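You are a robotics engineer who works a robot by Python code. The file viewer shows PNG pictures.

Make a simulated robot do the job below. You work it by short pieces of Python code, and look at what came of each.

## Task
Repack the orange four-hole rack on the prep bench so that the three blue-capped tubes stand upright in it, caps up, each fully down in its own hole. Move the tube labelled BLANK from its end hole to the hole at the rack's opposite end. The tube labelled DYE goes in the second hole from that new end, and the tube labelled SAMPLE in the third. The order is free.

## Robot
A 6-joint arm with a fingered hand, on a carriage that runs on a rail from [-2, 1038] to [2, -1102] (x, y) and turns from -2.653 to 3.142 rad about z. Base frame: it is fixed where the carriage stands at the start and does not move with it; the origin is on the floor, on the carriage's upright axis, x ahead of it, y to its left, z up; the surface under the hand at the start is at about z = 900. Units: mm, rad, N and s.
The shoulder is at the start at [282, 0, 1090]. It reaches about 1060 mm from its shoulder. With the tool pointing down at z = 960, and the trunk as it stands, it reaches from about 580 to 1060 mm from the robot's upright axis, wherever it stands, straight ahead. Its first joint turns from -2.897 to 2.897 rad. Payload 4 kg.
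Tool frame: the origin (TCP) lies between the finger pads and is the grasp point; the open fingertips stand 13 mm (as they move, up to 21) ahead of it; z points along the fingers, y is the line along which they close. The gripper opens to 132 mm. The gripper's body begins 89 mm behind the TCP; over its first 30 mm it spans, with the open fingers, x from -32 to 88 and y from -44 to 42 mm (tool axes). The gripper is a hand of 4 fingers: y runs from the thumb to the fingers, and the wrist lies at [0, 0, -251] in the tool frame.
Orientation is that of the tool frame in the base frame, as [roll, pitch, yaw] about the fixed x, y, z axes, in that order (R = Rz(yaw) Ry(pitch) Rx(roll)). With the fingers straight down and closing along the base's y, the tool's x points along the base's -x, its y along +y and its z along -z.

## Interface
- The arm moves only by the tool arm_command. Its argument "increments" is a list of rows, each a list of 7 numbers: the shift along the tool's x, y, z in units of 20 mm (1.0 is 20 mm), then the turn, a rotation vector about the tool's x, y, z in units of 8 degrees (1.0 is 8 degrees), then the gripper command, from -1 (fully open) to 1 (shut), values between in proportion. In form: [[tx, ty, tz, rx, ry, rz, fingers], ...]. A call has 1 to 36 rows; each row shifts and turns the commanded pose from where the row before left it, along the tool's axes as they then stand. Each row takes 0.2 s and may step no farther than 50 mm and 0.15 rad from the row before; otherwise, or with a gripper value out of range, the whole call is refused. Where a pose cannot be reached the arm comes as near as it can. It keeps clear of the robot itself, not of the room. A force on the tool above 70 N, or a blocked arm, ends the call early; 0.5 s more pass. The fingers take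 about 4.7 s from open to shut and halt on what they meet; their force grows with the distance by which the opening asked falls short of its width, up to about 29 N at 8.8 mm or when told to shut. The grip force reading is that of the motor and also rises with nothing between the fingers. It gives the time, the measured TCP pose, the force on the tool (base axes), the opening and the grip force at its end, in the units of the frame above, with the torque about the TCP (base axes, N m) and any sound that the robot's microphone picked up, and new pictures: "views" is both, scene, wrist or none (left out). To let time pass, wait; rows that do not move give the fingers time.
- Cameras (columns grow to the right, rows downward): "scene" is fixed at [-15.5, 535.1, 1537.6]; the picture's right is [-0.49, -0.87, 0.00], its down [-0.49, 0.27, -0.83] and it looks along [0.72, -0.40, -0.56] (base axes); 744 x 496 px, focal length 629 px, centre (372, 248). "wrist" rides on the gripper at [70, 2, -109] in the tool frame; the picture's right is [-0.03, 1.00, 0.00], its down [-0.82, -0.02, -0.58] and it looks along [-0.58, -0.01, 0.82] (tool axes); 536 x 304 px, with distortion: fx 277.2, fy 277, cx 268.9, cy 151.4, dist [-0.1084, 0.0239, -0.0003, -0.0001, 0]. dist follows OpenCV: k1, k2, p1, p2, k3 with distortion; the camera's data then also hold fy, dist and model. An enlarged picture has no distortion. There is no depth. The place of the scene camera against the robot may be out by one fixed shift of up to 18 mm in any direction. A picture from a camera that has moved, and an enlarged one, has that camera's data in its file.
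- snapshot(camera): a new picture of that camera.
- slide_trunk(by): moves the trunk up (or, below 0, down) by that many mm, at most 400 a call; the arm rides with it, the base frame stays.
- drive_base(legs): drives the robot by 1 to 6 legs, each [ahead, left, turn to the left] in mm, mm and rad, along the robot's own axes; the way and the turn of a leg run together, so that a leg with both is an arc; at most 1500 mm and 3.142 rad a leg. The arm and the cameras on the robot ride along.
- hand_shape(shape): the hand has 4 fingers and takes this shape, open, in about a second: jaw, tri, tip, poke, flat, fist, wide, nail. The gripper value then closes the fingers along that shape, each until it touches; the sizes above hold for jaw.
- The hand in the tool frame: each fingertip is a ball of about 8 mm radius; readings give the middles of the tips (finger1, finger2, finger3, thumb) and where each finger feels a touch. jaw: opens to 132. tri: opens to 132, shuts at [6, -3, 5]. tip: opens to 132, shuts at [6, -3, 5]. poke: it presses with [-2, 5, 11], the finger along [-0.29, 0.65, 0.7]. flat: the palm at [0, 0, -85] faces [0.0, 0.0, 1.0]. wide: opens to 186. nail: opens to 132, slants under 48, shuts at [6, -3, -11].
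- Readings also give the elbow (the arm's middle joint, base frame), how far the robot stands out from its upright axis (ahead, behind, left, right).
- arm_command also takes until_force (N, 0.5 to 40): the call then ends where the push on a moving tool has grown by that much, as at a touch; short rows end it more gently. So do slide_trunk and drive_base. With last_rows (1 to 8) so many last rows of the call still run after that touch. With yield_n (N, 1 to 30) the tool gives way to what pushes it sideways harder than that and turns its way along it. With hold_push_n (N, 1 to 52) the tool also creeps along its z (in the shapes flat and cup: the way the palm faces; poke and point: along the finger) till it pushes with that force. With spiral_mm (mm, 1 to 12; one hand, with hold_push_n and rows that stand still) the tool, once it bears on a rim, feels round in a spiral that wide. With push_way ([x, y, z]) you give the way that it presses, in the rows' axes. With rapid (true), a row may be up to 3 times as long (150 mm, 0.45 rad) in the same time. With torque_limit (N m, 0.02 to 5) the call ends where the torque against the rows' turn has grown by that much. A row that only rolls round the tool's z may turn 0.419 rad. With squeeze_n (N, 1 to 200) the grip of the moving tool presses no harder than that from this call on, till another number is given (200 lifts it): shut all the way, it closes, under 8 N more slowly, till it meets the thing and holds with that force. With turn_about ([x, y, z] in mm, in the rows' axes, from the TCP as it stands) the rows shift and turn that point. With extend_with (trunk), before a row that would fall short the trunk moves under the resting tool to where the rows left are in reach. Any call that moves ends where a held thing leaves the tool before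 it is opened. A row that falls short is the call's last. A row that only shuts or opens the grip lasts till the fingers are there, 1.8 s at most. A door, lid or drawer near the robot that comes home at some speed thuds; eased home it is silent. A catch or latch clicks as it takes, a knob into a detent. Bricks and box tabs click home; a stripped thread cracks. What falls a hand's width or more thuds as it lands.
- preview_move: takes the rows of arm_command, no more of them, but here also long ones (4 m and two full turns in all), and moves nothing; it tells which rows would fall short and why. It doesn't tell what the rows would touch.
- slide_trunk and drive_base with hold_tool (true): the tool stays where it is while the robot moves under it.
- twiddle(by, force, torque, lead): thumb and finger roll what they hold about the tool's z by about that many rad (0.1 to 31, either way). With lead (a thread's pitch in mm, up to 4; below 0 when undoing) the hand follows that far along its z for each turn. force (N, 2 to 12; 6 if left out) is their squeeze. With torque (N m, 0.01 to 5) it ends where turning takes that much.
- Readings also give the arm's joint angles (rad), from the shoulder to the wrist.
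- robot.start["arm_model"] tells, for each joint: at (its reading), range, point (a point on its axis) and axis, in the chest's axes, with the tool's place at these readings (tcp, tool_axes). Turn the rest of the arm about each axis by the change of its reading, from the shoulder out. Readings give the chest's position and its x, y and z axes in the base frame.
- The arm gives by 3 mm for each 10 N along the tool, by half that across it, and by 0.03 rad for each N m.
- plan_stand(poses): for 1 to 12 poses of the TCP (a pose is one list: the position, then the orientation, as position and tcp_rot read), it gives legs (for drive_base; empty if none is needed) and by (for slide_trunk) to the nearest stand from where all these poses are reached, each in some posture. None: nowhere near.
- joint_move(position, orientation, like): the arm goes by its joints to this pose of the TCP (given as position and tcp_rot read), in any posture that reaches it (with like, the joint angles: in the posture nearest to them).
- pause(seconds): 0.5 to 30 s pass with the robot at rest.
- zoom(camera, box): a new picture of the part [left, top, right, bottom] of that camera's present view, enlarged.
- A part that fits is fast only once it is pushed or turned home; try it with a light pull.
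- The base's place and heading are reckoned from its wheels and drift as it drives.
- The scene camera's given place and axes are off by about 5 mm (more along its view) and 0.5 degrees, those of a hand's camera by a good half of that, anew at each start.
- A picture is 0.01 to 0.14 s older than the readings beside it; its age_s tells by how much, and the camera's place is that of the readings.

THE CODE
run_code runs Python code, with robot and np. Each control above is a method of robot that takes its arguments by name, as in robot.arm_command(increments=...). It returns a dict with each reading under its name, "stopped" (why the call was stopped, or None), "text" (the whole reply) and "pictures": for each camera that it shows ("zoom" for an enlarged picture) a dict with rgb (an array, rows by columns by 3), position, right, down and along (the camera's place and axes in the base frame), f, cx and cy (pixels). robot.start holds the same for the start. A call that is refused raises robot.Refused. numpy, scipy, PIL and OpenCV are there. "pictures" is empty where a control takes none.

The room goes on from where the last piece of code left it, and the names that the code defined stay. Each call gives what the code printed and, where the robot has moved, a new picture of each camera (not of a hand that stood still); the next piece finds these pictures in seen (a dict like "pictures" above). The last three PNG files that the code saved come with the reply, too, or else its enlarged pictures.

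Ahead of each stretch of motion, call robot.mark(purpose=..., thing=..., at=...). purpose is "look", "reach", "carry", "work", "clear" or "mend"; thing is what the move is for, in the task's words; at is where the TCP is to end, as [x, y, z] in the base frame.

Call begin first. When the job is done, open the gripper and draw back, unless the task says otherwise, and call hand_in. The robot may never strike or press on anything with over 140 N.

Request:
begin()

```text
The code runs in /workdir/runs/start0.
time: 0.0
position: [679.2, -311.8, 1086.8]
tcp_rot: [3.141, -0.001, -3.141]
wrist_force: [-0.2, -0.4, 0.4]
torque: [0.02, -0.03, -0.04]
gripper_width: 131.8
finger_force: 0.1
shape: jaw
fingertips: [[18.3, 74.0, 4.7], [-18.5, 73.7, 4.7], [-18.3, -73.5, 4.7], [18.2, -74.0, 4.3]]
joint angles: [0.663, 0.286, 0.0, 1.792, 0.0, 1.063, -2.234]
elbow: [405.3, -100.5, 1485.9]
trunk travel left (down, up): [-405.0, 223.0]
robot x, y, heading: [-0.3, 0.7, -0.002]
stands out: [741.0, 300.0, 1269.0, 1332.0]
chest position: [281.5, -0.0, 1089.2]
chest axes: [[1.0, 0.0, 0.0], [0.0, 1.0, 0.0], [0.0, 0.0, 1.0]]
at 0 s; pictures: scene, wrist
```

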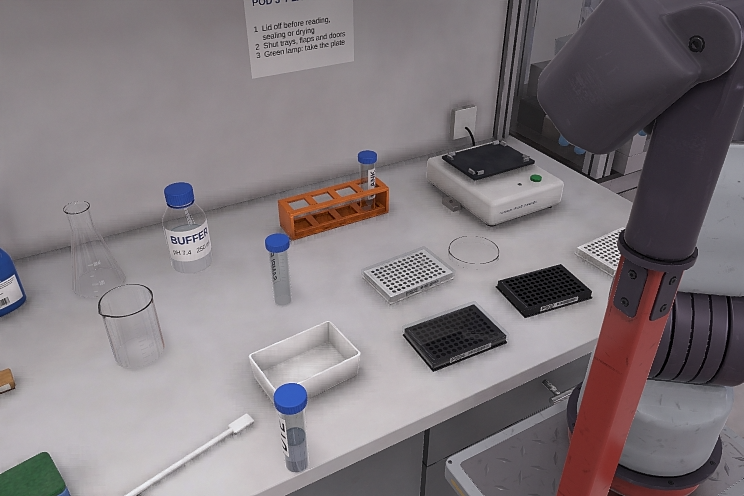

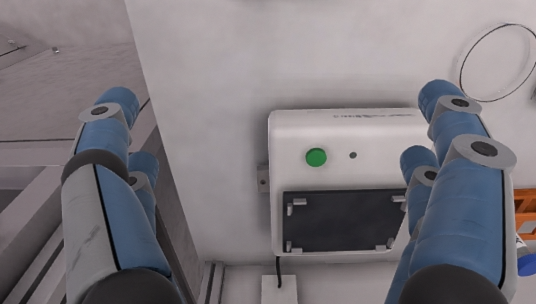

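```python
print(robot.start.keys())
print(robot.start['arm_model'])
for k,v in robot.start['pictures'].items():
    print(k,{a:b for a,b in v.items() if a!='rgb'})
from PIL import Image
z1=robot.zoom(camera='scene',box=[270,140,400,250])
z2=robot.zoom(camera='scene',box=[230,220,330,320])
z3=robot.zoom(camera='scene',box=[240,375,350,485])
for z in (z1,z2,z3):
    print({a:(b if a!='rgb' else b.shape) for a,b in z['pictures']['zoom'].items()})
```

```text
dict_keys(['stopped', 'text', 'time', 'position', 'tcp_rot', 'wrist_force', 'torque', 'gripper_width', 'finger_force', 'shape', 'fingertips', 'joint angles', 'elbow', 'trunk travel left (down, up)', 'robot x, y, heading', 'stands out', 'chest position', 'chest axes', 'pictures', 'arm_model'])
{'at': [0.66392, 0.28623, 0.0, 1.7921, -0.00017, 1.06308, -2.23472], 'range': [[-2.86234, 2.86234], [-1.46608, 2.05949], [0.0, 0.0], [0.03491, 2.56563], [-2.86234, 2.86234], [-2.00713, 2.00713], [-3.00197, 3.00197]], 'point': [[0.0, 0.0, -162.5], [0.0, 0.0, 0.0], [28.3, -22.1, 122.0], [124.6, -97.5, 395.4], [222.7, -174.2, 371.9], [398.7, -311.9, 247.7], [398.7, -311.9, 177.7]], 'axis': [[0.0, 0.0, -1.0], [0.6162, 0.7876, 0.0], [0.0, 0.0, 0.0], [0.6162, 0.7876, 0.0], [0.6883, -0.5385, -0.4861], [0.6161, 0.7876, -0.0001], [0.0, -0.0001, -1.0]], 'slides': [False, False, False, False, False, False, False], 'tcp': [398.7, -311.9, -3.7], 'tool_axes': [[-1.0, 0.0, 0.0], [0.0, 1.0, -0.0001], [0.0, -0.0001, -1.0]]}
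scene {'position': array([ -15.5,  535.1, 1537.6]), 'right': array([-0.4878, -0.8729,  0.    ]), 'down': array([-0.487 ,  0.2722, -0.8299]), 'along': array([ 0.7245, -0.4048, -0.5579]), 'f': 628.8, 'cx': 372.0, 'cy': 248.0, 'age_s': 0.117}
wrist {'position': array([ 611.7, -310. , 1195.6]), 'right': array([ 0.0244,  0.9997, -0.0012]), 'down': array([ 0.8161, -0.0192,  0.5776]), 'along': array([ 0.5774, -0.0151, -0.8163]), 'f': 277.2, 'cx': 268.9, 'cy': 151.4, 'fy': 277.0, 'dist': array([-1.084e-01,  2.390e-02, -3.000e-04, -1.000e-04,  0.000e+00]), 'model': 'radial', 'age_s': 0.134}
{'position': array([ -15.5,  535.1, 1537.6]), 'right': array([-0.4878, -0.8729,  0.    ]), 'down': array([-0.487 ,  0.2722, -0.8299]), 'along': array([ 0.7245, -0.4048, -0.5579]), 'f': 2835.5, 'cx': 538.8, 'cy': 487.0, 'age_s': 0.117, 'rgb': (496, 744, 3)}
{'position': array([ -15.5,  535.1, 1537.6]), 'right': array([-0.4878, -0.8729,  0.    ]), 'down': array([-0.487 ,  0.2722, -0.8299]), 'along': array([ 0.7245, -0.4048, -0.5579]), 'f': 3119.1, 'cx': 828.3, 'cy': 138.9, 'age_s': 0.117, 'rgb': (496, 744, 3)}
{'position': array([ -15.5,  535.1, 1537.6]), 'right': array([-0.4878, -0.8729,  0.    ]), 'down': array([-0.487 ,  0.2722, -0.8299]), 'along': array([ 0.7245, -0.4048, -0.5579]), 'f': 2835.5, 'cx': 719.2, 'cy': -572.7, 'age_s': 0.117, 'rgb': (496, 744, 3)}
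at 0 s; pictures: 002_zoom.png, 003_zoom.png, 004_zoom.png
```

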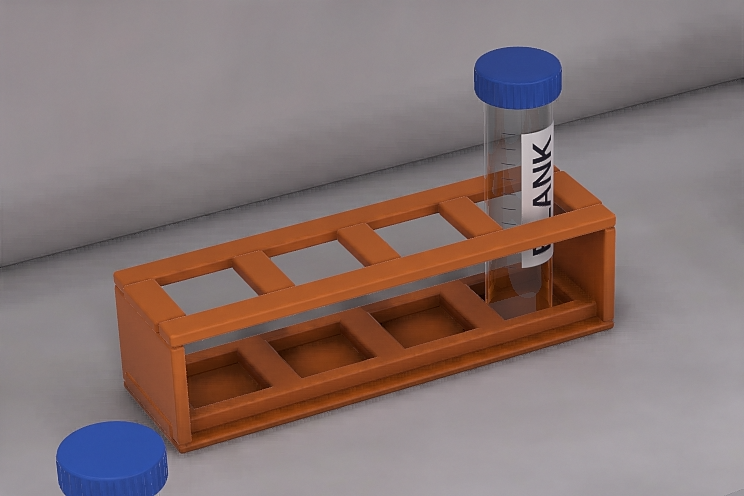

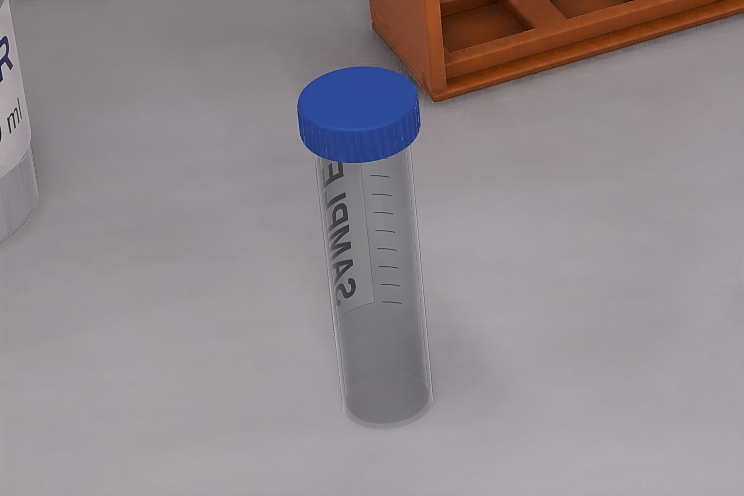

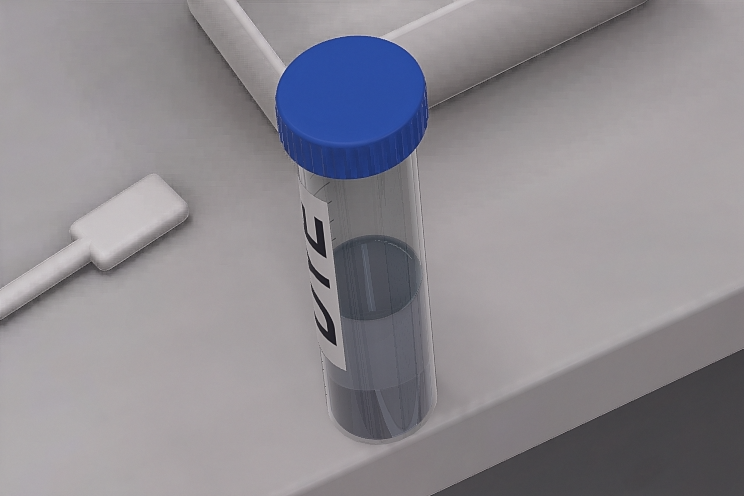

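```python
import cv2
from scipy.spatial.transform import Rotation as Rot
def ray(c,u,v):
    if 'dist' in c and c.get('dist') is not None:
        K=np.array([[c['f'],0,c['cx']],[0,c['fy'],c['cy']],[0,0,1]])
        x,y=cv2.undistortPointsIter(np.array([[[u,v]]],float),K,np.array(c['dist']),None,None,(3,100,1e-9))[0,0]
    else:
        x=(u-c['cx'])/c['f'];y=(v-c['cy'])/c['f']
    d=np.array(c['along'])+x*np.array(c['right'])+y*np.array(c['down'])
    return np.array(c['position']),d/np.linalg.norm(d)
def onz(c,u,v,z):
    p,d=ray(c,u,v);return p+d*(z-p[2])/d[2]
def proj(c,P):
    P=np.atleast_2d(P)-np.array(c['position'])
    z=P@c['along'];x=P@c['right']/z;y=P@c['down']/z
    if c.get('dist') is not None:
        k1,k2,p1,p2,k3=c['dist'];r2=x*x+y*y;k=1+k1*r2+k2*r2*r2+k3*r2**3
        x,y=x*k+2*p1*x*y+p2*(r2+2*x*x),y*k+p1*(r2+2*y*y)+2*p2*x*y
    return np.stack([c['cx']+c['f']*x,c['cy']+c.get('fy',c['f'])*y],-1)
np.set_printoptions(precision=2,suppress=True)
Z1,Z2,Z3=[z['pictures']['zoom'] for z in (z1,z2,z3)]
S0=robot.start['pictures']['scene'];W0=robot.start['pictures']['wrist']
print('sample base',onz(Z2,388,400,900))
for h in (1005,1010,1015,1020): print(h,onz(Z2,358,98,h),onz(Z3,351,89,h),onz(Z1,517,64,h))
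print('dye base',onz(Z3,383,401,900))
print('rack bottom',onz(Z1,181,452,900),onz(Z1,613,327,900),onz(Z1,124,385,900))
for h in (950,955,960,965): print(h,onz(Z1,168,335,h),onz(Z1,616,216,h),onz(Z1,114,273,h))
print(robot.zoom(camera='wrist',box=[400,150,536,304])['text'])
print(robot.zoom(camera='scene',box=[410,100,590,280])['text'])
print(robot.zoom(camera='wrist',box=[230,80,450,304])['text'])
```

```text
sample base [749.36 272.09 900.  ]
1005 [ 767.73  265.64 1005.  ] [ 462.27  373.58 1005.  ] [ 967.14   -3.14 1005.  ]
1010 [ 760.38  268.17 1010.  ] [ 457.78  375.09 1010.  ] [ 957.92    1.91 1010.  ]
1015 [ 753.03  270.7  1015.  ] [ 453.3   376.61 1015.  ] [ 948.69    6.96 1015.  ]
1020 [ 745.68  273.23 1020.  ] [ 448.81  378.13 1020.  ] [ 939.47   12.01 1020.  ]
dye base [449.8  377.89 900.  ]
rack bottom [906.65 188.14 900.  ] [906.73 -17.58 900.  ] [966.63 188.68 900.  ]
950 [916.58 185.75 950.  ] [914.88 -23.03 950.  ] [974.38 185.61 950.  ]
955 [908.64 188.72 955.  ] [906.96 -18.28 955.  ] [965.96 188.59 955.  ]
960 [900.71 191.7  960.  ] [899.04 -13.53 960.  ] [957.54 191.56 960.  ]
965 [892.78 194.67 965.  ] [891.12  -8.78 965.  ] [949.11 194.53 965.  ]
1.77 times; it has an f, cx and cy of its own
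2.76 times; it has an f, cx and cy of its own
1.27 times; it has an f, cx and cy of its own
at 0 s; pictures: 005_zoom.png, 006_zoom.png, 007_zoom.png
```

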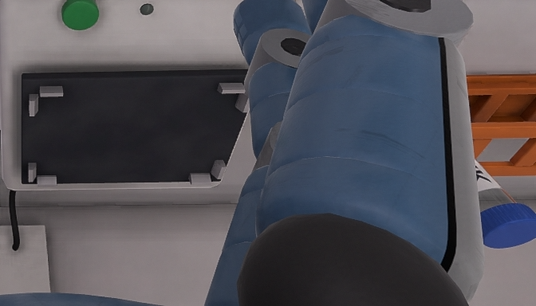

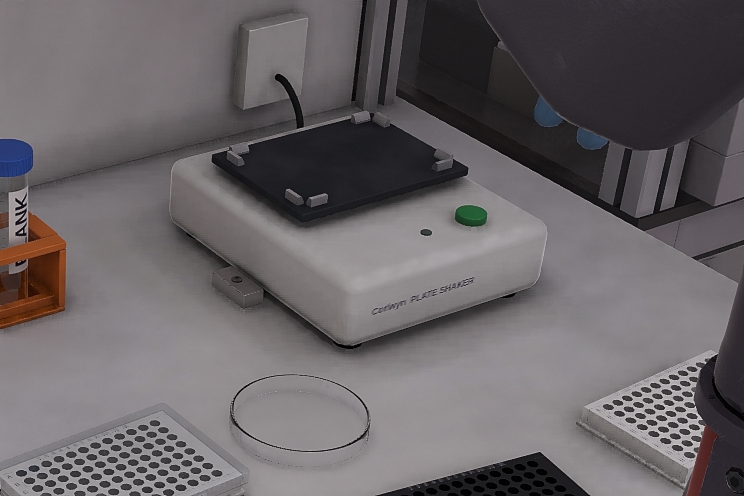

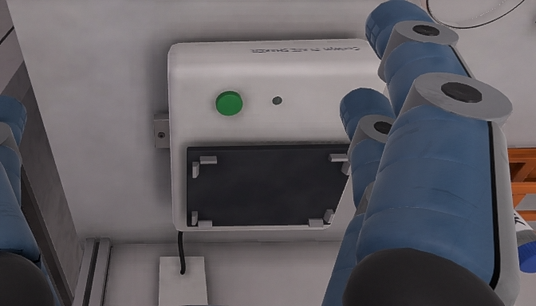

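```python
print('wall',onz(Z1,0,268,900),onz(Z1,744,80,900))
def Rm(r): return Rot.from_euler('xyz',r).as_matrix()
st=robot.start
tips=np.array(st['position'])+np.array(st['fingertips'])@Rm(st['tcp_rot']).T
print(tips, proj(S0,tips))
za=robot.zoom(camera='scene',box=[530,115,610,170])['pictures']['zoom']
print(proj(za,tips),za['f'])
zb=robot.zoom(camera='scene',box=[460,140,580,220])['pictures']['zoom']
zc=robot.zoom(camera='wrist',box=[260,130,400,210])['pictures']['zoom']
```

```text
wall [1088.23  199.44  900.  ] [1087.57 -201.69  900.  ]
[[ 660.85 -237.81 1082.16]
 [ 697.65 -238.09 1082.13]
 [ 697.54 -385.29 1082.04]
 [ 661.04 -385.81 1082.47]] [[577.09 151.74]
 [561.75 143.7 ]
 [622.56 127.17]
 [638.78 134.03]]
[[436.07 331.29]
 [297.68 258.74]
 [846.14 109.63]
 [992.43 171.49]] 5671.0
at 0 s; pictures: 008_zoom.png, 009_zoom.png, 010_zoom.png
```

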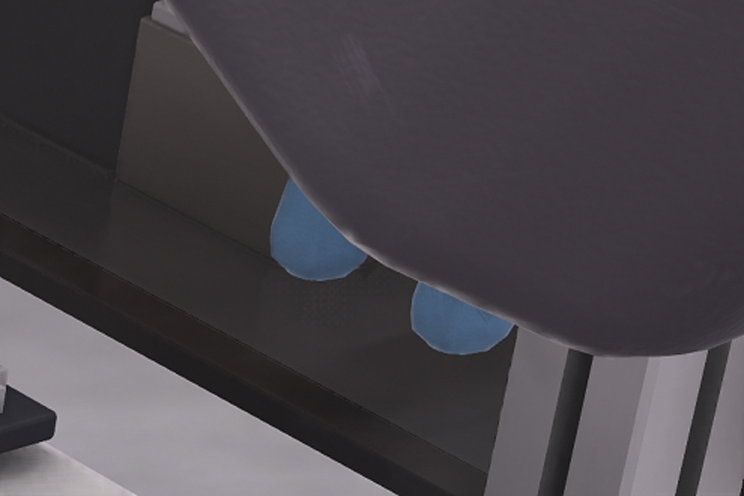

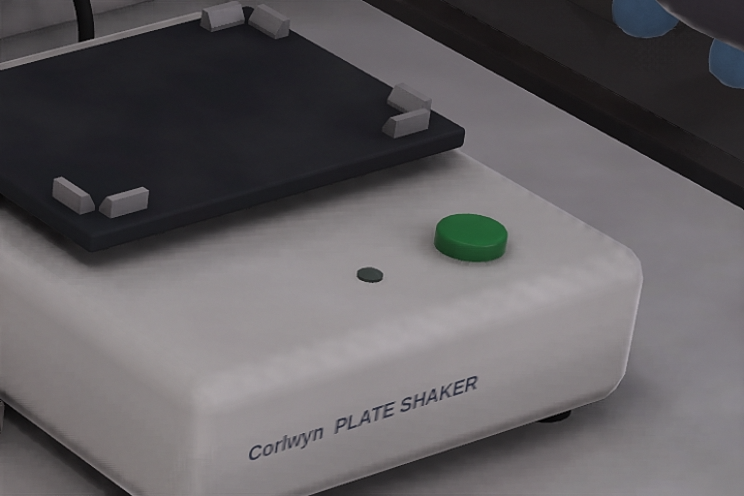

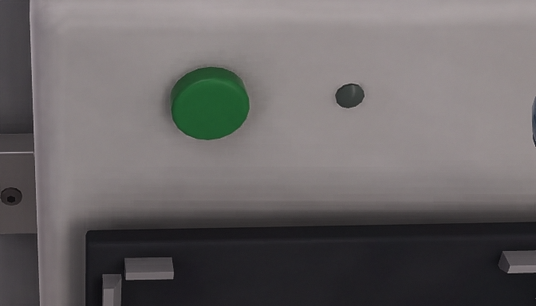

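```python
def tri(rays):
    A=np.zeros((3,3));b=np.zeros(3)
    for p,d in rays:
        M=np.eye(3)-np.outer(d,d);A+=M;b+=M@p
    X=np.linalg.solve(A,b)
    return X,[ (np.eye(3)-np.outer(d,d))@(p-X) for p,d in rays]
print(tri([ray(zb,471,230),ray(zc,210,109)]))
print(tri([ray(zb,370,273),ray(zc,350,96)]))
print(tri([ray(zb,466,128),ray(zc,86,233)]))
zd=robot.zoom(camera='wrist',box=[470,220,536,290])['pictures']['zoom']
print({a:b for a,b in zd.items() if a!='rgb'})

RD=np.array([[0,1,0],[1,0,0],[0,0,-1.]])  # columns: tool x=+y, tool y=+x, tool z=-z
cur={'p':np.array(st['position'],float),'R':Rm(st['tcp_rot']),'g':-1.0}
def g_of(w): return 1-2*w/132
def rows_from(poses,p0=None,R0=None):
    p=cur['p'].copy() if p0 is None else p0; R=cur['R'].copy() if R0 is None else R0; rows=[]
    for q,Q,g in poses:
        t=R.T@(q-p)/20; r=Rot.from_matrix(R.T@Q).as_rotvec()/np.radians(8)
        rows.append([*map(float,t),*map(float,r),float(g)]);p=np.array(q,float);R=Q
    return rows
def curve(ctrl,n,R1=None,g1=None,ease=True):
    # Bezier from the commanded pose through control points, eased in arc length
    P=np.array([cur['p']]+[np.array(c,float) for c in ctrl]);from scipy.special import comb
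    m=len(P)-1;t=np.linspace(0,1,400)[:,None]
    B=sum(comb(m,i)*t**i*(1-t)**(m-i)*P[i] for i in range(m+1))
    L=np.r_[0,np.cumsum(np.linalg.norm(np.diff(B,axis=0),axis=1))]
    R0=cur['R'];R1=R0 if R1 is None else R1;rv=Rot.from_matrix(R0.T@R1).as_rotvec()
    g0=cur['g'];g1=g0 if g1 is None else g1;out=[]
    for i in range(1,n+1):
        u=i/n;s=0.5*u+0.5*(u*u*(3-2*u)) if ease else u
        q=np.array([np.interp(s*L[-1],L,B[:,k]) for k in range(3)])
        out.append((q,R0@Rot.from_rotvec(rv*s).as_matrix(),g0+(g1-g0)*min(1,u*1.2)))
    return out
ps=curve([[800,-150,1120],[940,15,1120],[940,15,1075]],20,RD,g_of(60))
rows=rows_from(ps);print(np.array(rows))
print(robot.preview_move(increments=rows)['text'])
rpy=Rot.from_matrix(RD).as_euler('xyz')
print(robot.plan_stand(poses=[[*p,*rpy] for p in ([940,15,1010],[940,15,1110],[940,160,1010],[750,272,1010],[450,378,1010],[450,378,1170],[750,200,1170])]))
```

```text
(array([ 775.67, -267.88,  975.86]), [array([-0.98, -0.39, -0.81]), array([0.98, 0.39, 0.81])])
(array([ 776.53, -229.35,  970.32]), [array([-0.85, -0.33, -0.75]), array([0.85, 0.33, 0.75])])
(array([ 814.57, -300.23,  984.55]), [array([0.64, 0.23, 0.62]), array([-0.64, -0.23, -0.62])])
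{'position': array([ 611.7, -310. , 1195.6]), 'right': array([ 0.02,  1.  , -0.  ]), 'down': array([ 0.82, -0.02,  0.58]), 'along': array([ 0.58, -0.02, -0.82]), 'f': 1029.7, 'cx': -598.7, 'cy': -272.2, 'age_s': 0.134}
[[-0.37  0.49 -0.1  -0.   -0.    0.32 -0.93]
 [-0.43  0.62 -0.12 -0.   -0.    0.4  -0.87]
 [-0.46  0.75 -0.13 -0.   -0.    0.47 -0.8 ]
 [-0.47  0.88 -0.13 -0.   -0.    0.52 -0.74]
 [-0.44  1.   -0.13 -0.   -0.    0.58 -0.67]
 [-0.39  1.11 -0.13 -0.   -0.    0.62 -0.61]
 [-0.32  1.2  -0.12 -0.   -0.    0.65 -0.54]
 [-0.22  1.27 -0.11 -0.   -0.    0.68 -0.48]
 [-0.11  1.32 -0.09 -0.   -0.    0.69 -0.41]
 [ 0.02  1.34 -0.07 -0.   -0.    0.7  -0.35]
 [ 0.14  1.34 -0.04 -0.   -0.    0.7  -0.28]
 [ 0.27  1.3  -0.01 -0.   -0.    0.69 -0.21]
 [ 0.38  1.24  0.02 -0.   -0.    0.68 -0.15]
 [ 0.47  1.15  0.06 -0.   -0.    0.65 -0.08]
 [ 0.54  1.05  0.1  -0.   -0.    0.62 -0.02]
 [ 0.58  0.93  0.15 -0.   -0.    0.58  0.05]
 [ 0.59  0.79  0.21 -0.   -0.    0.52  0.09]
 [ 0.55  0.64  0.29 -0.   -0.    0.47  0.09]
 [ 0.44  0.46  0.41 -0.   -0.    0.4   0.09]
 [ 0.18  0.17  0.55 -0.   -0.    0.32  0.09]]
every row is in reach
fingertips at the last pose, as now bent (base frame): [[1015.0, 33.0, 1069.0], [1015.0, -3.0, 1069.0], [867.0, -3.0, 1069.0], [867.0, 33.0, 1069.0]]
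{'stopped': None, 'text': 'legs: []\nby: 0.0', 'legs': [], 'by': 0.0, 'pictures': {}}
at 0 s; pictures: scene, wrist, 011_zoom.png
```

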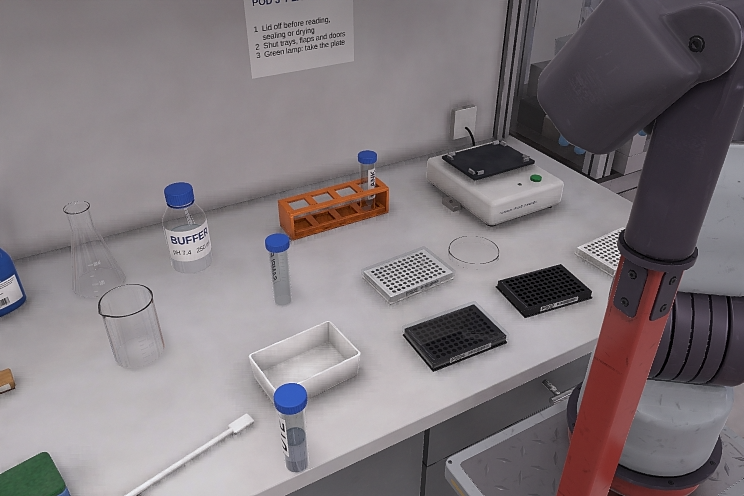

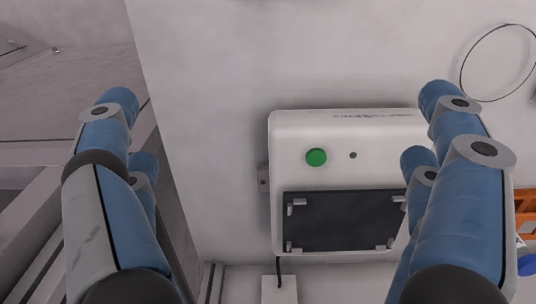

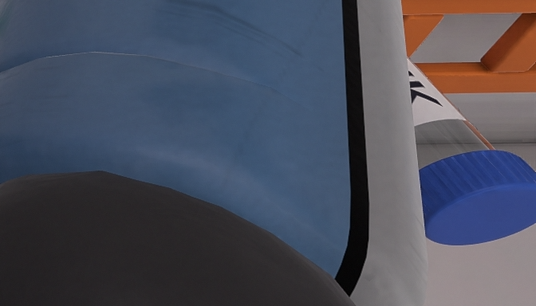

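```python
print(tri([ray(Z1,517,64),ray(zd,485,212)]))
def show(r):
    for k in ('stopped','time','position','tcp_rot','wrist_force','torque','gripper_width','finger_force','fingertips','joint angles','chest position'): print(k,r.get(k))
    extra=[k for k in r if k not in robot.start]
    for k in extra: print(k,r[k])
def go(poses,**kw):
    r=robot.arm_command(increments=rows_from(poses),**kw)
    if r['stopped'] is None:
        cur['p']=np.array(poses[-1][0],float);cur['R']=poses[-1][1]
    else:
        cur['p']=np.array(r['position'],float);cur['R']=Rm(r['tcp_rot'])
    cur['g']=poses[-1][2];cur['r']=r
    print(r['text']);return r
T=[938,18,1062]
robot.mark(purpose='reach',thing='tube labelled BLANK',at=[938,18,1015])
r=go(curve([[800,-150,1115],[938,18,1115],T],20,RD,g_of(56)))
```

```text
(array([ 927.59,   17.86, 1023.64]), [array([1.18, 0.02, 2.16]), array([-1.18, -0.02, -2.16])])
time: 3.0
position: [830.3, -115.3, 1103.7]
tcp_rot: [-3.132, -0.007, 2.242]
wrist_force: [-0.2, 0.1, -0.4]
torque: [0.03, 0.03, -0.05]
gripper_width: 76.1
finger_force: 15.6
shape: jaw
fingertips: [[17.9, 44.8, 4.6], [-17.7, 45.2, 5.0], [-17.8, -45.6, 4.8], [18.2, -46.0, 5.4]]
joint angles: [0.209, 0.4, 0.0, 1.571, -0.003, 1.182, -0.88]
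elbow: [481.2, -41.5, 1463.3]
joints allow a turn about the tool's z of: [3.84, -2.094]
the forearm leant on something, up to 62 N
trunk travel left (down, up): [-405.0, 223.0]
robot x, y, heading: [-0.3, 0.8, -0.002]
stands out: [905.0, 300.0, 1268.0, 1332.0]
chest position: [281.5, 0.3, 1089.2]
chest axes: [[1.0, 0.0008, 0.0], [-0.0008, 1.0, 0.0], [0.0, 0.0, 1.0]]
hardest press of base, trunk or arm so far: 55 N
stops so far: 1
stopped in row 13: the arm was blocked (forearm on something outside); the commanded pose is now the measured one
at 3 s; hardest press of base, trunk or arm so far: 55 N; pictures: scene, wrist
```

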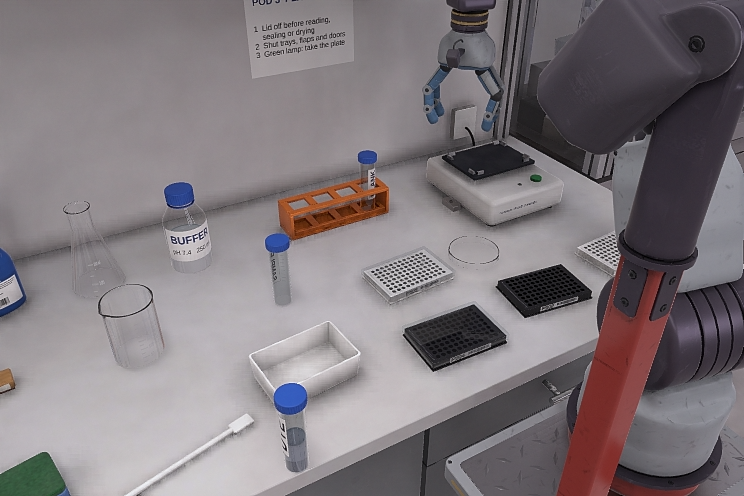

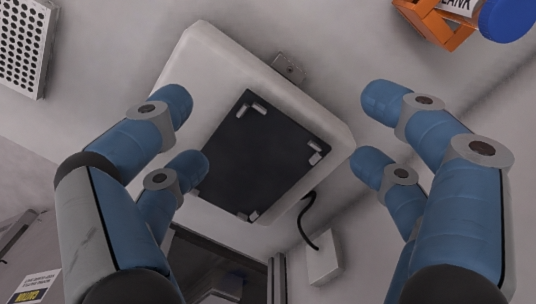

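```python
AM=robot.start['arm_model']
def fk(q,chest=None):
    chest=np.array(cur['r']['chest position']) if chest is None else np.array(chest)
    R=np.eye(3);t=np.zeros(3);pts=[]
    for i in range(7):
        p=np.array(AM['point'][i]);a=np.array(AM['axis'][i])
        pts.append(R@p+t+chest)
        if np.linalg.norm(a)>0:
            Q=Rot.from_rotvec(a/np.linalg.norm(a)*(q[i]-AM['at'][i])).as_matrix()
            t=t+R@(p-Q@p);R=R@Q
    return R@np.array(AM['tcp'])+t+chest,R@np.array(AM['tool_axes']).T,np.array(pts)
from scipy.optimize import least_squares
def ik(p,R,q0,chest=None):
    idx=[0,1,3,4,5,6]
    def f(x):
        q=np.zeros(7);q[idx]=x;P,Q,_=fk(q,chest)
        return np.r_[P-p,300*Rot.from_matrix(R.T@Q).as_rotvec(),0.3*(x-np.array(q0)[idx])]
    s=least_squares(f,np.array(q0)[idx]);q=np.zeros(7);q[idx]=s.x
    return q,np.linalg.norm(s.fun[:6])
q0=np.array(r['joint angles']);print(fk(q0))
def sim(poses,chest=None,q=None):
    q=np.array(cur['r']['joint angles']) if q is None else q
    for p,R,g in poses:
        q,e=ik(p,R,q,chest);P,Q,pts=fk(q,chest)
        print(np.round(p),q,'elbow',np.round(pts[3]),'wrist',np.round(pts[5]),round(e,1))
    return q
cur['g']=g_of(76)
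az=-0.207
def Rlook(pitch,roll):
    return Rot.from_euler('z',az).as_matrix()@Rot.from_euler('y',-pitch).as_matrix()@np.diag([-1,1,-1.])@Rot.from_euler('z',roll).as_matrix()
print(Rot.from_matrix(Rlook(0,0.691).T@cur['R']).as_rotvec())
n=20;ps=[]
for i in range(1,n+1):
    u=i/n;s=0.5*u+0.5*u*u*(3-2*u)
    ps.append((cur['p']+(np.array([832,-115.5,1185])-cur['p'])*s*s,Rlook(np.radians(105)*s,0.691*(1-s)),g_of(76)))
sim(ps)
print(robot.preview_move(increments=rows_from(ps))['text'])
ze=robot.zoom(camera='scene',box=[300,0,560,170])
```

```text
(array([ 830.16, -116.71, 1103.13]), array([[-0.62,  0.78, -0.01],
       [ 0.78,  0.62, -0.  ],
       [ 0.01, -0.01, -1.  ]]), array([[ 281.5 ,    0.3 ,  926.7 ],
       [ 281.5 ,    0.3 , 1089.2 ],
       [ 329.95,   -9.94, 1206.33],
       [ 479.18,  -41.64, 1464.08],
       [ 602.76,  -67.8 , 1454.06],
       [ 833.13, -116.66, 1354.51],
       [ 832.29, -116.67, 1284.52]]))
[0.01 0.01 0.  ]
[ 830. -115. 1104.] [ 0.21  0.36  0.    1.63 -0.    1.1  -0.9 ] elbow [ 465.  -38. 1471.] wrist [ 817. -113. 1355.] 0.0
[ 830. -115. 1104.] [ 0.21  0.33  0.    1.68  0.    1.01 -0.92] elbow [ 452.  -36. 1478.] wrist [ 802. -109. 1354.] 0.0
[ 830. -115. 1105.] [ 0.21  0.29  0.    1.75  0.    0.91 -0.95] elbow [ 437.  -32. 1484.] wrist [ 783. -105. 1351.] 0.0
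[ 830. -115. 1106.] [ 0.21  0.25  0.    1.82  0.    0.8  -0.99] elbow [ 420.  -29. 1491.] wrist [ 763. -101. 1347.] 0.0
[ 830. -115. 1107.] [ 0.21  0.2   0.    1.9   0.    0.67 -1.02] elbow [ 404.  -25. 1496.] wrist [ 741.  -97. 1341.] 0.0
[ 830. -115. 1109.] [ 0.21  0.16  0.    1.98  0.    0.53 -1.06] elbow [ 387.  -22. 1501.] wrist [ 718.  -92. 1333.] 0.0
[ 830. -115. 1112.] [ 0.21  0.12  0.    2.06  0.    0.38 -1.1 ] elbow [ 372.  -19. 1505.] wrist [ 696.  -87. 1322.] 0.0
[ 831. -115. 1115.] [ 0.21  0.09  0.    2.14  0.    0.22 -1.14] elbow [ 359.  -16. 1508.] wrist [ 674.  -82. 1309.] 0.0
[ 831. -115. 1119.] [ 0.21  0.07  0.    2.21  0.01  0.06 -1.19] elbow [ 350.  -14. 1509.] wrist [ 654.  -78. 1294.] 0.0
[ 831. -115. 1124.] [ 0.21  0.06  0.    2.28 -0.01 -0.12 -1.22] elbow [ 344.  -13. 1510.] wrist [ 636.  -74. 1277.] 0.0
[ 831. -115. 1129.] [ 0.21  0.06  0.    2.35 -0.   -0.29 -1.27] elbow [ 344.  -13. 1510.] wrist [ 620.  -71. 1259.] 0.0
[ 831. -115. 1135.] [ 0.21  0.07  0.    2.41 -0.   -0.47 -1.31] elbow [ 348.  -14. 1510.] wrist [ 607.  -68. 1240.] 0.0
[ 831. -115. 1142.] [ 0.21  0.09  0.    2.45 -0.   -0.65 -1.35] elbow [ 357.  -16. 1508.] wrist [ 597.  -66. 1220.] 0.0
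[ 831. -115. 1148.] [ 0.21  0.12  0.    2.49 -0.   -0.83 -1.39] elbow [ 371.  -19. 1505.] wrist [ 591.  -65. 1201.] 0.0
[ 831. -115. 1155.] [ 0.21  0.16  0.    2.52 -0.   -1.   -1.43] elbow [ 387.  -22. 1501.] wrist [ 587.  -64. 1183.] 0.0
[ 832. -115. 1162.] [ 0.21  0.21  0.    2.53 -0.   -1.15 -1.47] elbow [ 405.  -26. 1496.] wrist [ 586.  -64. 1166.] 0.0
[ 832. -115. 1169.] [ 0.21  0.25  0.    2.54 -0.   -1.29 -1.5 ] elbow [ 422.  -29. 1490.] wrist [ 586.  -64. 1152.] 0.0
[ 832. -115. 1175.] [ 0.21  0.29  0.    2.54 -0.   -1.4  -1.53] elbow [ 438.  -33. 1484.] wrist [ 588.  -64. 1139.] 0.0
[ 832. -115. 1180.] [ 0.21  0.33  0.    2.53 -0.   -1.5  -1.55] elbow [ 451.  -36. 1478.] wrist [ 591.  -65. 1128.] 0.0
[ 832. -116. 1185.] [ 0.21  0.35  0.    2.53 -0.   -1.57 -1.57] elbow [ 462.  -38. 1473.] wrist [ 594.  -66. 1120.] 0.0
every row is in reach
fingertips at the last pose, as now bent (base frame): [[850.0, -77.0, 1169.0], [841.0, -75.0, 1204.0], [823.0, -163.0, 1204.0], [831.0, -166.0, 1169.0]]
at 3 s; hardest press of base, trunk or arm so far: 55 N; pictures: scene, wrist, 018_zoom.png
```

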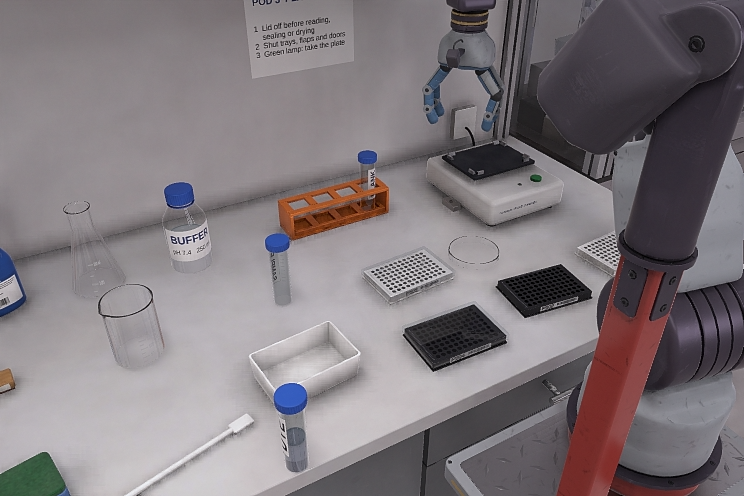

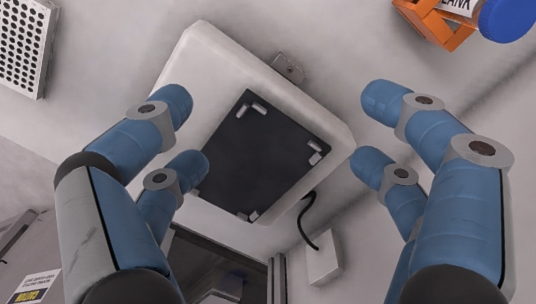

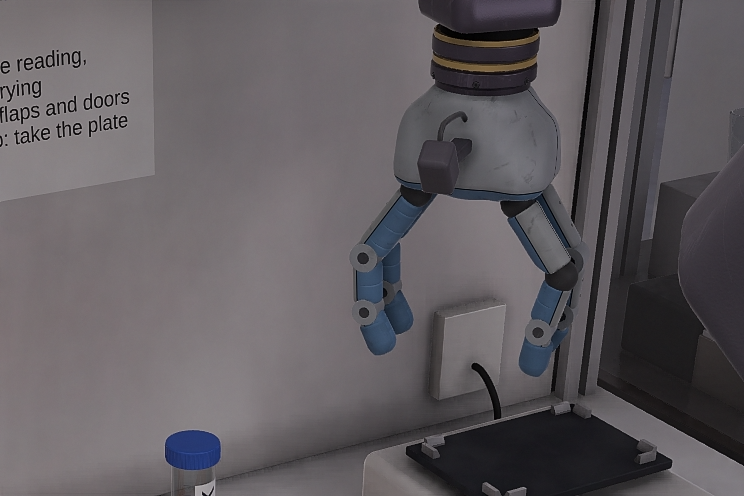

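```python
W1=seen['wrist'];S1=seen['scene'];r1=cur['r']
zf=robot.zoom(camera='wrist',box=[386,0,536,85])['pictures']['zoom']
zg=robot.zoom(camera='scene',box=[405,60,529,142])['pictures']['zoom']
robot.mark(purpose='look',thing='unseen obstacle above the rack that the forearm touched',at=[832,-116,1185])
r=go(ps)
```

```text
time: 8.0
position: [831.2, -118.1, 1186.1]
tcp_rot: [0.002, 1.307, -0.206]
wrist_force: [0.7, -0.2, 0.8]
torque: [0.01, 0.01, 0.02]
gripper_width: 74.4
finger_force: 0.0
shape: jaw
fingertips: [[17.9, 44.8, 4.6], [-17.7, 45.2, 5.0], [-17.8, -45.6, 4.8], [18.2, -46.0, 5.4]]
joint angles: [0.215, 0.356, 0.0, 2.525, -0.005, -1.573, -1.569]
elbow: [465.3, -42.2, 1474.4]
joints allow a turn about the tool's z of: [4.538, -1.396]
trunk travel left (down, up): [-405.0, 223.0]
robot x, y, heading: [-0.3, 0.7, -0.002]
stands out: [864.0, 300.0, 1269.0, 1332.0]
chest position: [281.5, -0.1, 1089.2]
chest axes: [[1.0, 0.0, 0.0], [0.0, 1.0, 0.0], [0.0, 0.0, 1.0]]
hardest press of base, trunk or arm so far: 55 N
stops so far: 1
at 8 s; hardest press of base, trunk or arm so far: 55 N; pictures: scene, wrist, 020_zoom.png, 021_zoom.png
```

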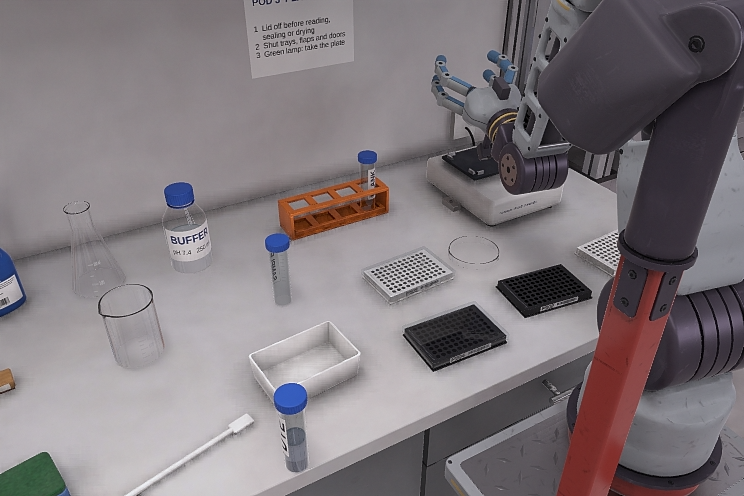

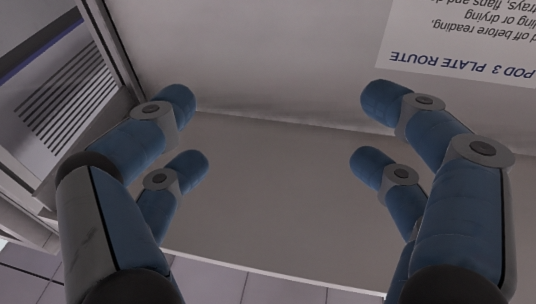

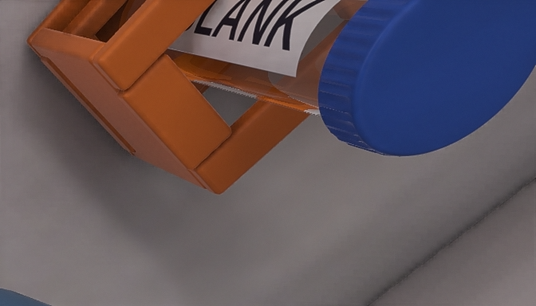

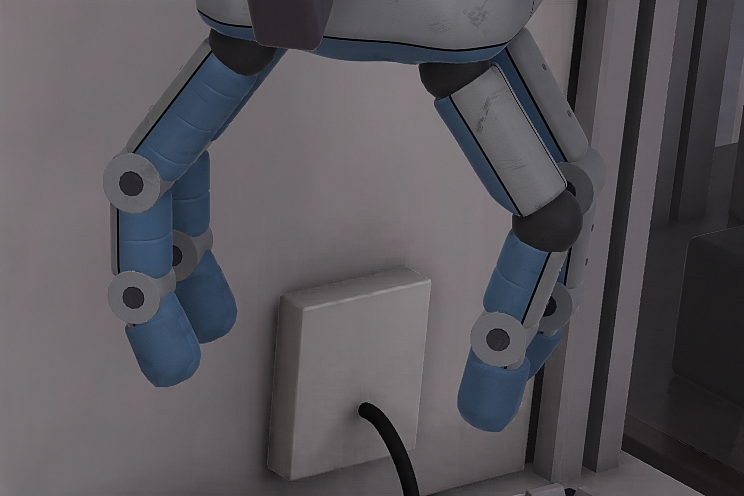

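```python
W2=seen['wrist'];S2=seen['scene'];r2=cur['r']
def onx(c,u,v,x):
    p,d=ray(c,u,v);return p+d*(x-p[0])/d[0]
for xw in (1075,1088):
    a=onx(W2,200,112,xw);b=onx(W2,380,134,xw);print(a,b)
    print([onz(W2,u,v,a[2]) for u,v in ((170,250),(380,291),(170,254),(380,297))])
zh=robot.zoom(camera='wrist',box=[150,90,400,304])['pictures']['zoom']
zi=robot.zoom(camera='scene',box=[415,0,615,200])['pictures']['zoom']
zj=robot.zoom(camera='wrist',box=[150,220,400,304])['pictures']['zoom']
print(proj(zi,fk(r2['joint angles'])[2]))
```

```text
[1075.   -297.16 1415.37] [1075.      8.09 1413.61]
[array([ 835.34, -246.56, 1415.37]), array([ 836.05,   -0.18, 1415.37]), array([ 830.72, -244.56, 1415.37]), array([ 829.69,   -0.26, 1415.37])]
[1088.   -305.07 1428.23] [1088.     12.29 1426.4 ]
[array([ 838.83, -252.46, 1428.23]), array([ 839.56,    3.7 , 1428.23]), array([ 834.03, -250.38, 1428.23]), array([ 832.96,    3.61, 1428.23])]
[[ 667.93 1052.31]
 [ 754.4   802.07]
 [ 758.94  517.27]
 [ 697.85 -234.95]
 [ 547.93    6.65]
 [ 405.79  420.29]
 [ 355.94  346.33]]
at 8 s; hardest press of base, trunk or arm so far: 55 N; pictures: 024_zoom.png, 025_zoom.png, 026_zoom.png
```

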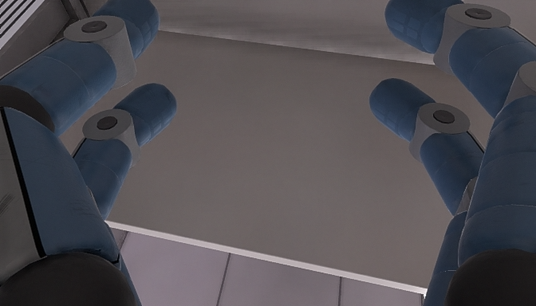

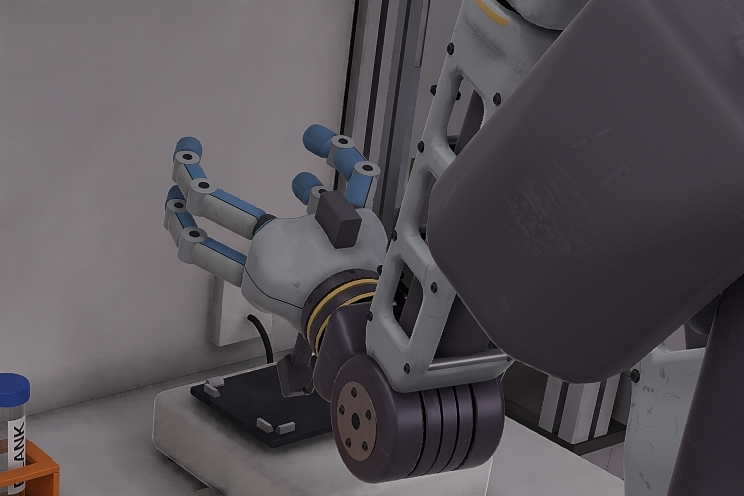

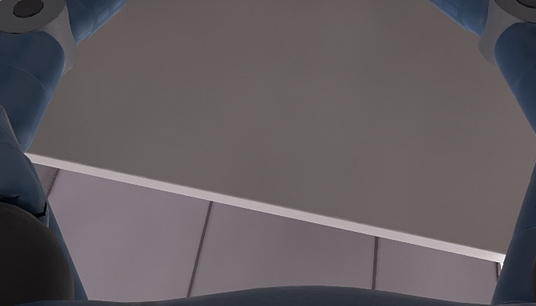

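```python
def shelf_d(pts):
    seg=np.r_[np.linspace(pts[3],pts[4],20),np.linspace(pts[4],pts[5],60)]
    dx=np.maximum(0,834-seg[:,0]);dz=np.maximum(0,1415-seg[:,2])
    return np.hypot(dx,dz).min()
print('at stop',shelf_d(fk(r1['joint angles'])[2]))
save=dict(cur);cur.update(p=np.array(st['position'],float),R=Rm(st['tcp_rot']),g=-1.)
old=curve([[800,-150,1115],[938,18,1115],T],20,RD,g_of(56));cur.update(save)
for i in range(8,14):
    q,e=ik(old[i][0],old[i][1],r1['joint angles']);print(i+1,old[i][0],shelf_d(fk(q)[2]))
for dz in (0,-60,-90,-110,-130,-160):
    ch=[281.5,0,1089.2+dz]
    for p in ([930,20,1085],[930,170,1085],[930,170,1020],[445,385,1020],[445,385,1150]):
        q,e=ik(np.array(p,float),RD,[0,0.6,0,1.2,0,1.3,0],ch);pts=fk(q,ch)[2]
        print(dz,p,q,np.round(pts[3]),round(shelf_d(pts)),round(e,1))
# rack corners seen by both cameras
print(tri([ray(zf,218,194),ray(Z1,557,165)]))
print(tri([ray(zf,122,90),ray(Z1,602,202)]))
print(tri([ray(zf,94,60),ray(Z1,616,216)]))
print(tri([ray(zf,27,44),ray(Z1,613,325)]))
print(tri([ray(W1,510,15),ray(Z1,517,64)]))
```

```text
at stop 55.9062278101549
9 [ 794.52 -161.35 1104.34] 71.14893556577347
10 [ 811.28 -140.02 1105.22] 62.51653047781607
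11 [ 828.1  -118.72 1105.57] 55.58640282804625
12 [ 844.76  -97.71 1105.3 ] 49.86406171489954
13 [ 861.05  -77.26 1104.32] 45.38078159075871
14 [ 876.75  -57.65 1102.53] 42.397356032433976
0 [930, 20, 1085] [-0.03  0.62  0.    1.26 -0.    1.26  0.03] [ 560.    9. 1412.] 46 0.0
0 [930, 170, 1085] [-0.26  0.68  0.    1.15 -0.    1.31  0.26] [ 569.   75. 1395.] 50 0.0
0 [930, 170, 1020] [-0.26  0.72  0.    1.26 -0.    1.17  0.26] [ 580.   78. 1382.] 93 0.0
0 [445, 385, 1020] [-1.17  0.18  0.    2.14 -0.    0.82  1.17] [ 327.  107. 1499.] 415 0.0
0 [445, 385, 1150] [-1.17  0.04  0.    1.93 -0.    1.17  1.17] [ 304.   52. 1511.] 389 0.0
-60 [930, 20, 1085] [-0.03  0.6   0.    1.14 -0.    1.41  0.03] [ 553.    8. 1357.] 62 0.0
-60 [930, 170, 1085] [-0.26  0.66  0.    1.02 -0.    1.46  0.26] [ 564.   74. 1339.] 67 0.0
-60 [930, 170, 1020] [-0.26  0.68  0.    1.16 -0.    1.3   0.26] [ 569.   75. 1334.] 111 0.0
-60 [445, 385, 1020] [-1.17  0.1   0.    2.06 -0.    0.98  1.17] [ 314.   77. 1447.] 415 0.0
-60 [445, 385, 1150] [-1.17  0.01  0.    1.8  -0.    1.33  1.17] [ 299.   40. 1453.] 389 0.0
-90 [930, 20, 1085] [-0.03  0.59  0.    1.06 -0.    1.49  0.03] [ 552.    8. 1328.] 70 0.0
-90 [930, 170, 1085] [-0.26  0.67  0.    0.94 -0.    1.54  0.26] [ 565.   74. 1308.] 76 0.0
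-90 [930, 170, 1020] [-0.26  0.67  0.    1.1  -0.    1.37  0.26] [ 566.   75. 1307.] 121 0.0
-90 [445, 385, 1020] [-1.17  0.07  0.    2.01 -0.    1.06  1.17] [ 309.   65. 1419.] 415 0.0
-90 [445, 385, 1150] [-1.17  0.    0.    1.73 -0.    1.41  1.17] [ 297.   38. 1423.] 389 0.0
-110 [930, 20, 1085] [-0.03  0.6   0.    1.   -0.    1.54  0.03] [ 553.    8. 1307.] 76 0.0
-110 [930, 170, 1085] [-0.26  0.67  0.    0.87 -0.    1.6   0.26] [ 568.   75. 1286.] 79 0.0
-110 [930, 170, 1020] [-0.26  0.66  0.    1.06 -0.    1.42  0.26] [ 565.   74. 1289.] 127 0.0
-110 [445, 385, 1020] [-1.17  0.05  0.    1.97 -0.    1.12  1.17] [ 306.   58. 1400.] 415 0.0
-110 [445, 385, 1150] [-1.17  0.    0.    1.68 -0.    1.46  1.17] [ 297.   37. 1403.] 389 0.0
-130 [930, 20, 1085] [-0.03  0.61  0.    0.94 -0.    1.6   0.03] [ 556.    8. 1285.] 79 0.0
-130 [930, 170, 1085] [-0.26  0.69  0.    0.79 -0.    1.66  0.26] [ 572.   76. 1262.] 79 0.0
-130 [930, 170, 1020] [-0.26  0.66  0.    1.01 -0.    1.47  0.26] [ 564.   74. 1269.] 133 0.0
-130 [445, 385, 1020] [-1.17  0.04  0.    1.93 -0.    1.17  1.17] [ 304.   52. 1381.] 415 0.0
-130 [445, 385, 1150] [-1.17  0.    0.    1.63 -0.    1.51  1.17] [ 297.   37. 1383.] 389 0.0
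-160 [930, 20, 1085] [-0.03  0.63  0.    0.82 -0.    1.7   0.03] [ 562.    9. 1249.] 79 0.0
-160 [930, 170, 1085] [-0.26  0.72  0.    0.64 -0.    1.78  0.26] [ 582.   79. 1221.] 79 0.0
-160 [930, 170, 1020] [-0.26  0.67  0.    0.92 -0.    1.55  0.26] [ 566.   74. 1237.] 142 0.0
-160 [445, 385, 1020] [-1.17  0.02  0.    1.87 -0.    1.25  1.17] [ 301.   45. 1352.] 415 0.0
-160 [445, 385, 1150] [-1.17  0.01  0.    1.54 -0.    1.59  1.17] [ 298.   40. 1353.] 389 0.0
(array([956.52, -13.39, 961.16]), [array([2.66, 2.32, 2.25]), array([-2.66, -2.32, -2.25])])
(array([912.59, -12.61, 961.74]), [array([1.23, 1.2 , 0.84]), array([-1.23, -1.2 , -0.84])])
(array([900.88, -12.6 , 960.45]), [array([1.27, 1.27, 0.81]), array([-1.27, -1.27, -0.81])])
(array([903.57, -12.79, 905.37]), [array([1.75, 1.83, 0.95]), array([-1.75, -1.83, -0.95])])
(array([ 928.12,   17.88, 1025.73]), [array([-0.26, -0.2 , -0.27]), array([0.26, 0.2 , 0.27])])
at 8 s; hardest press of base, trunk or arm so far: 55 N; pictures: none, as the robot has not moved
```

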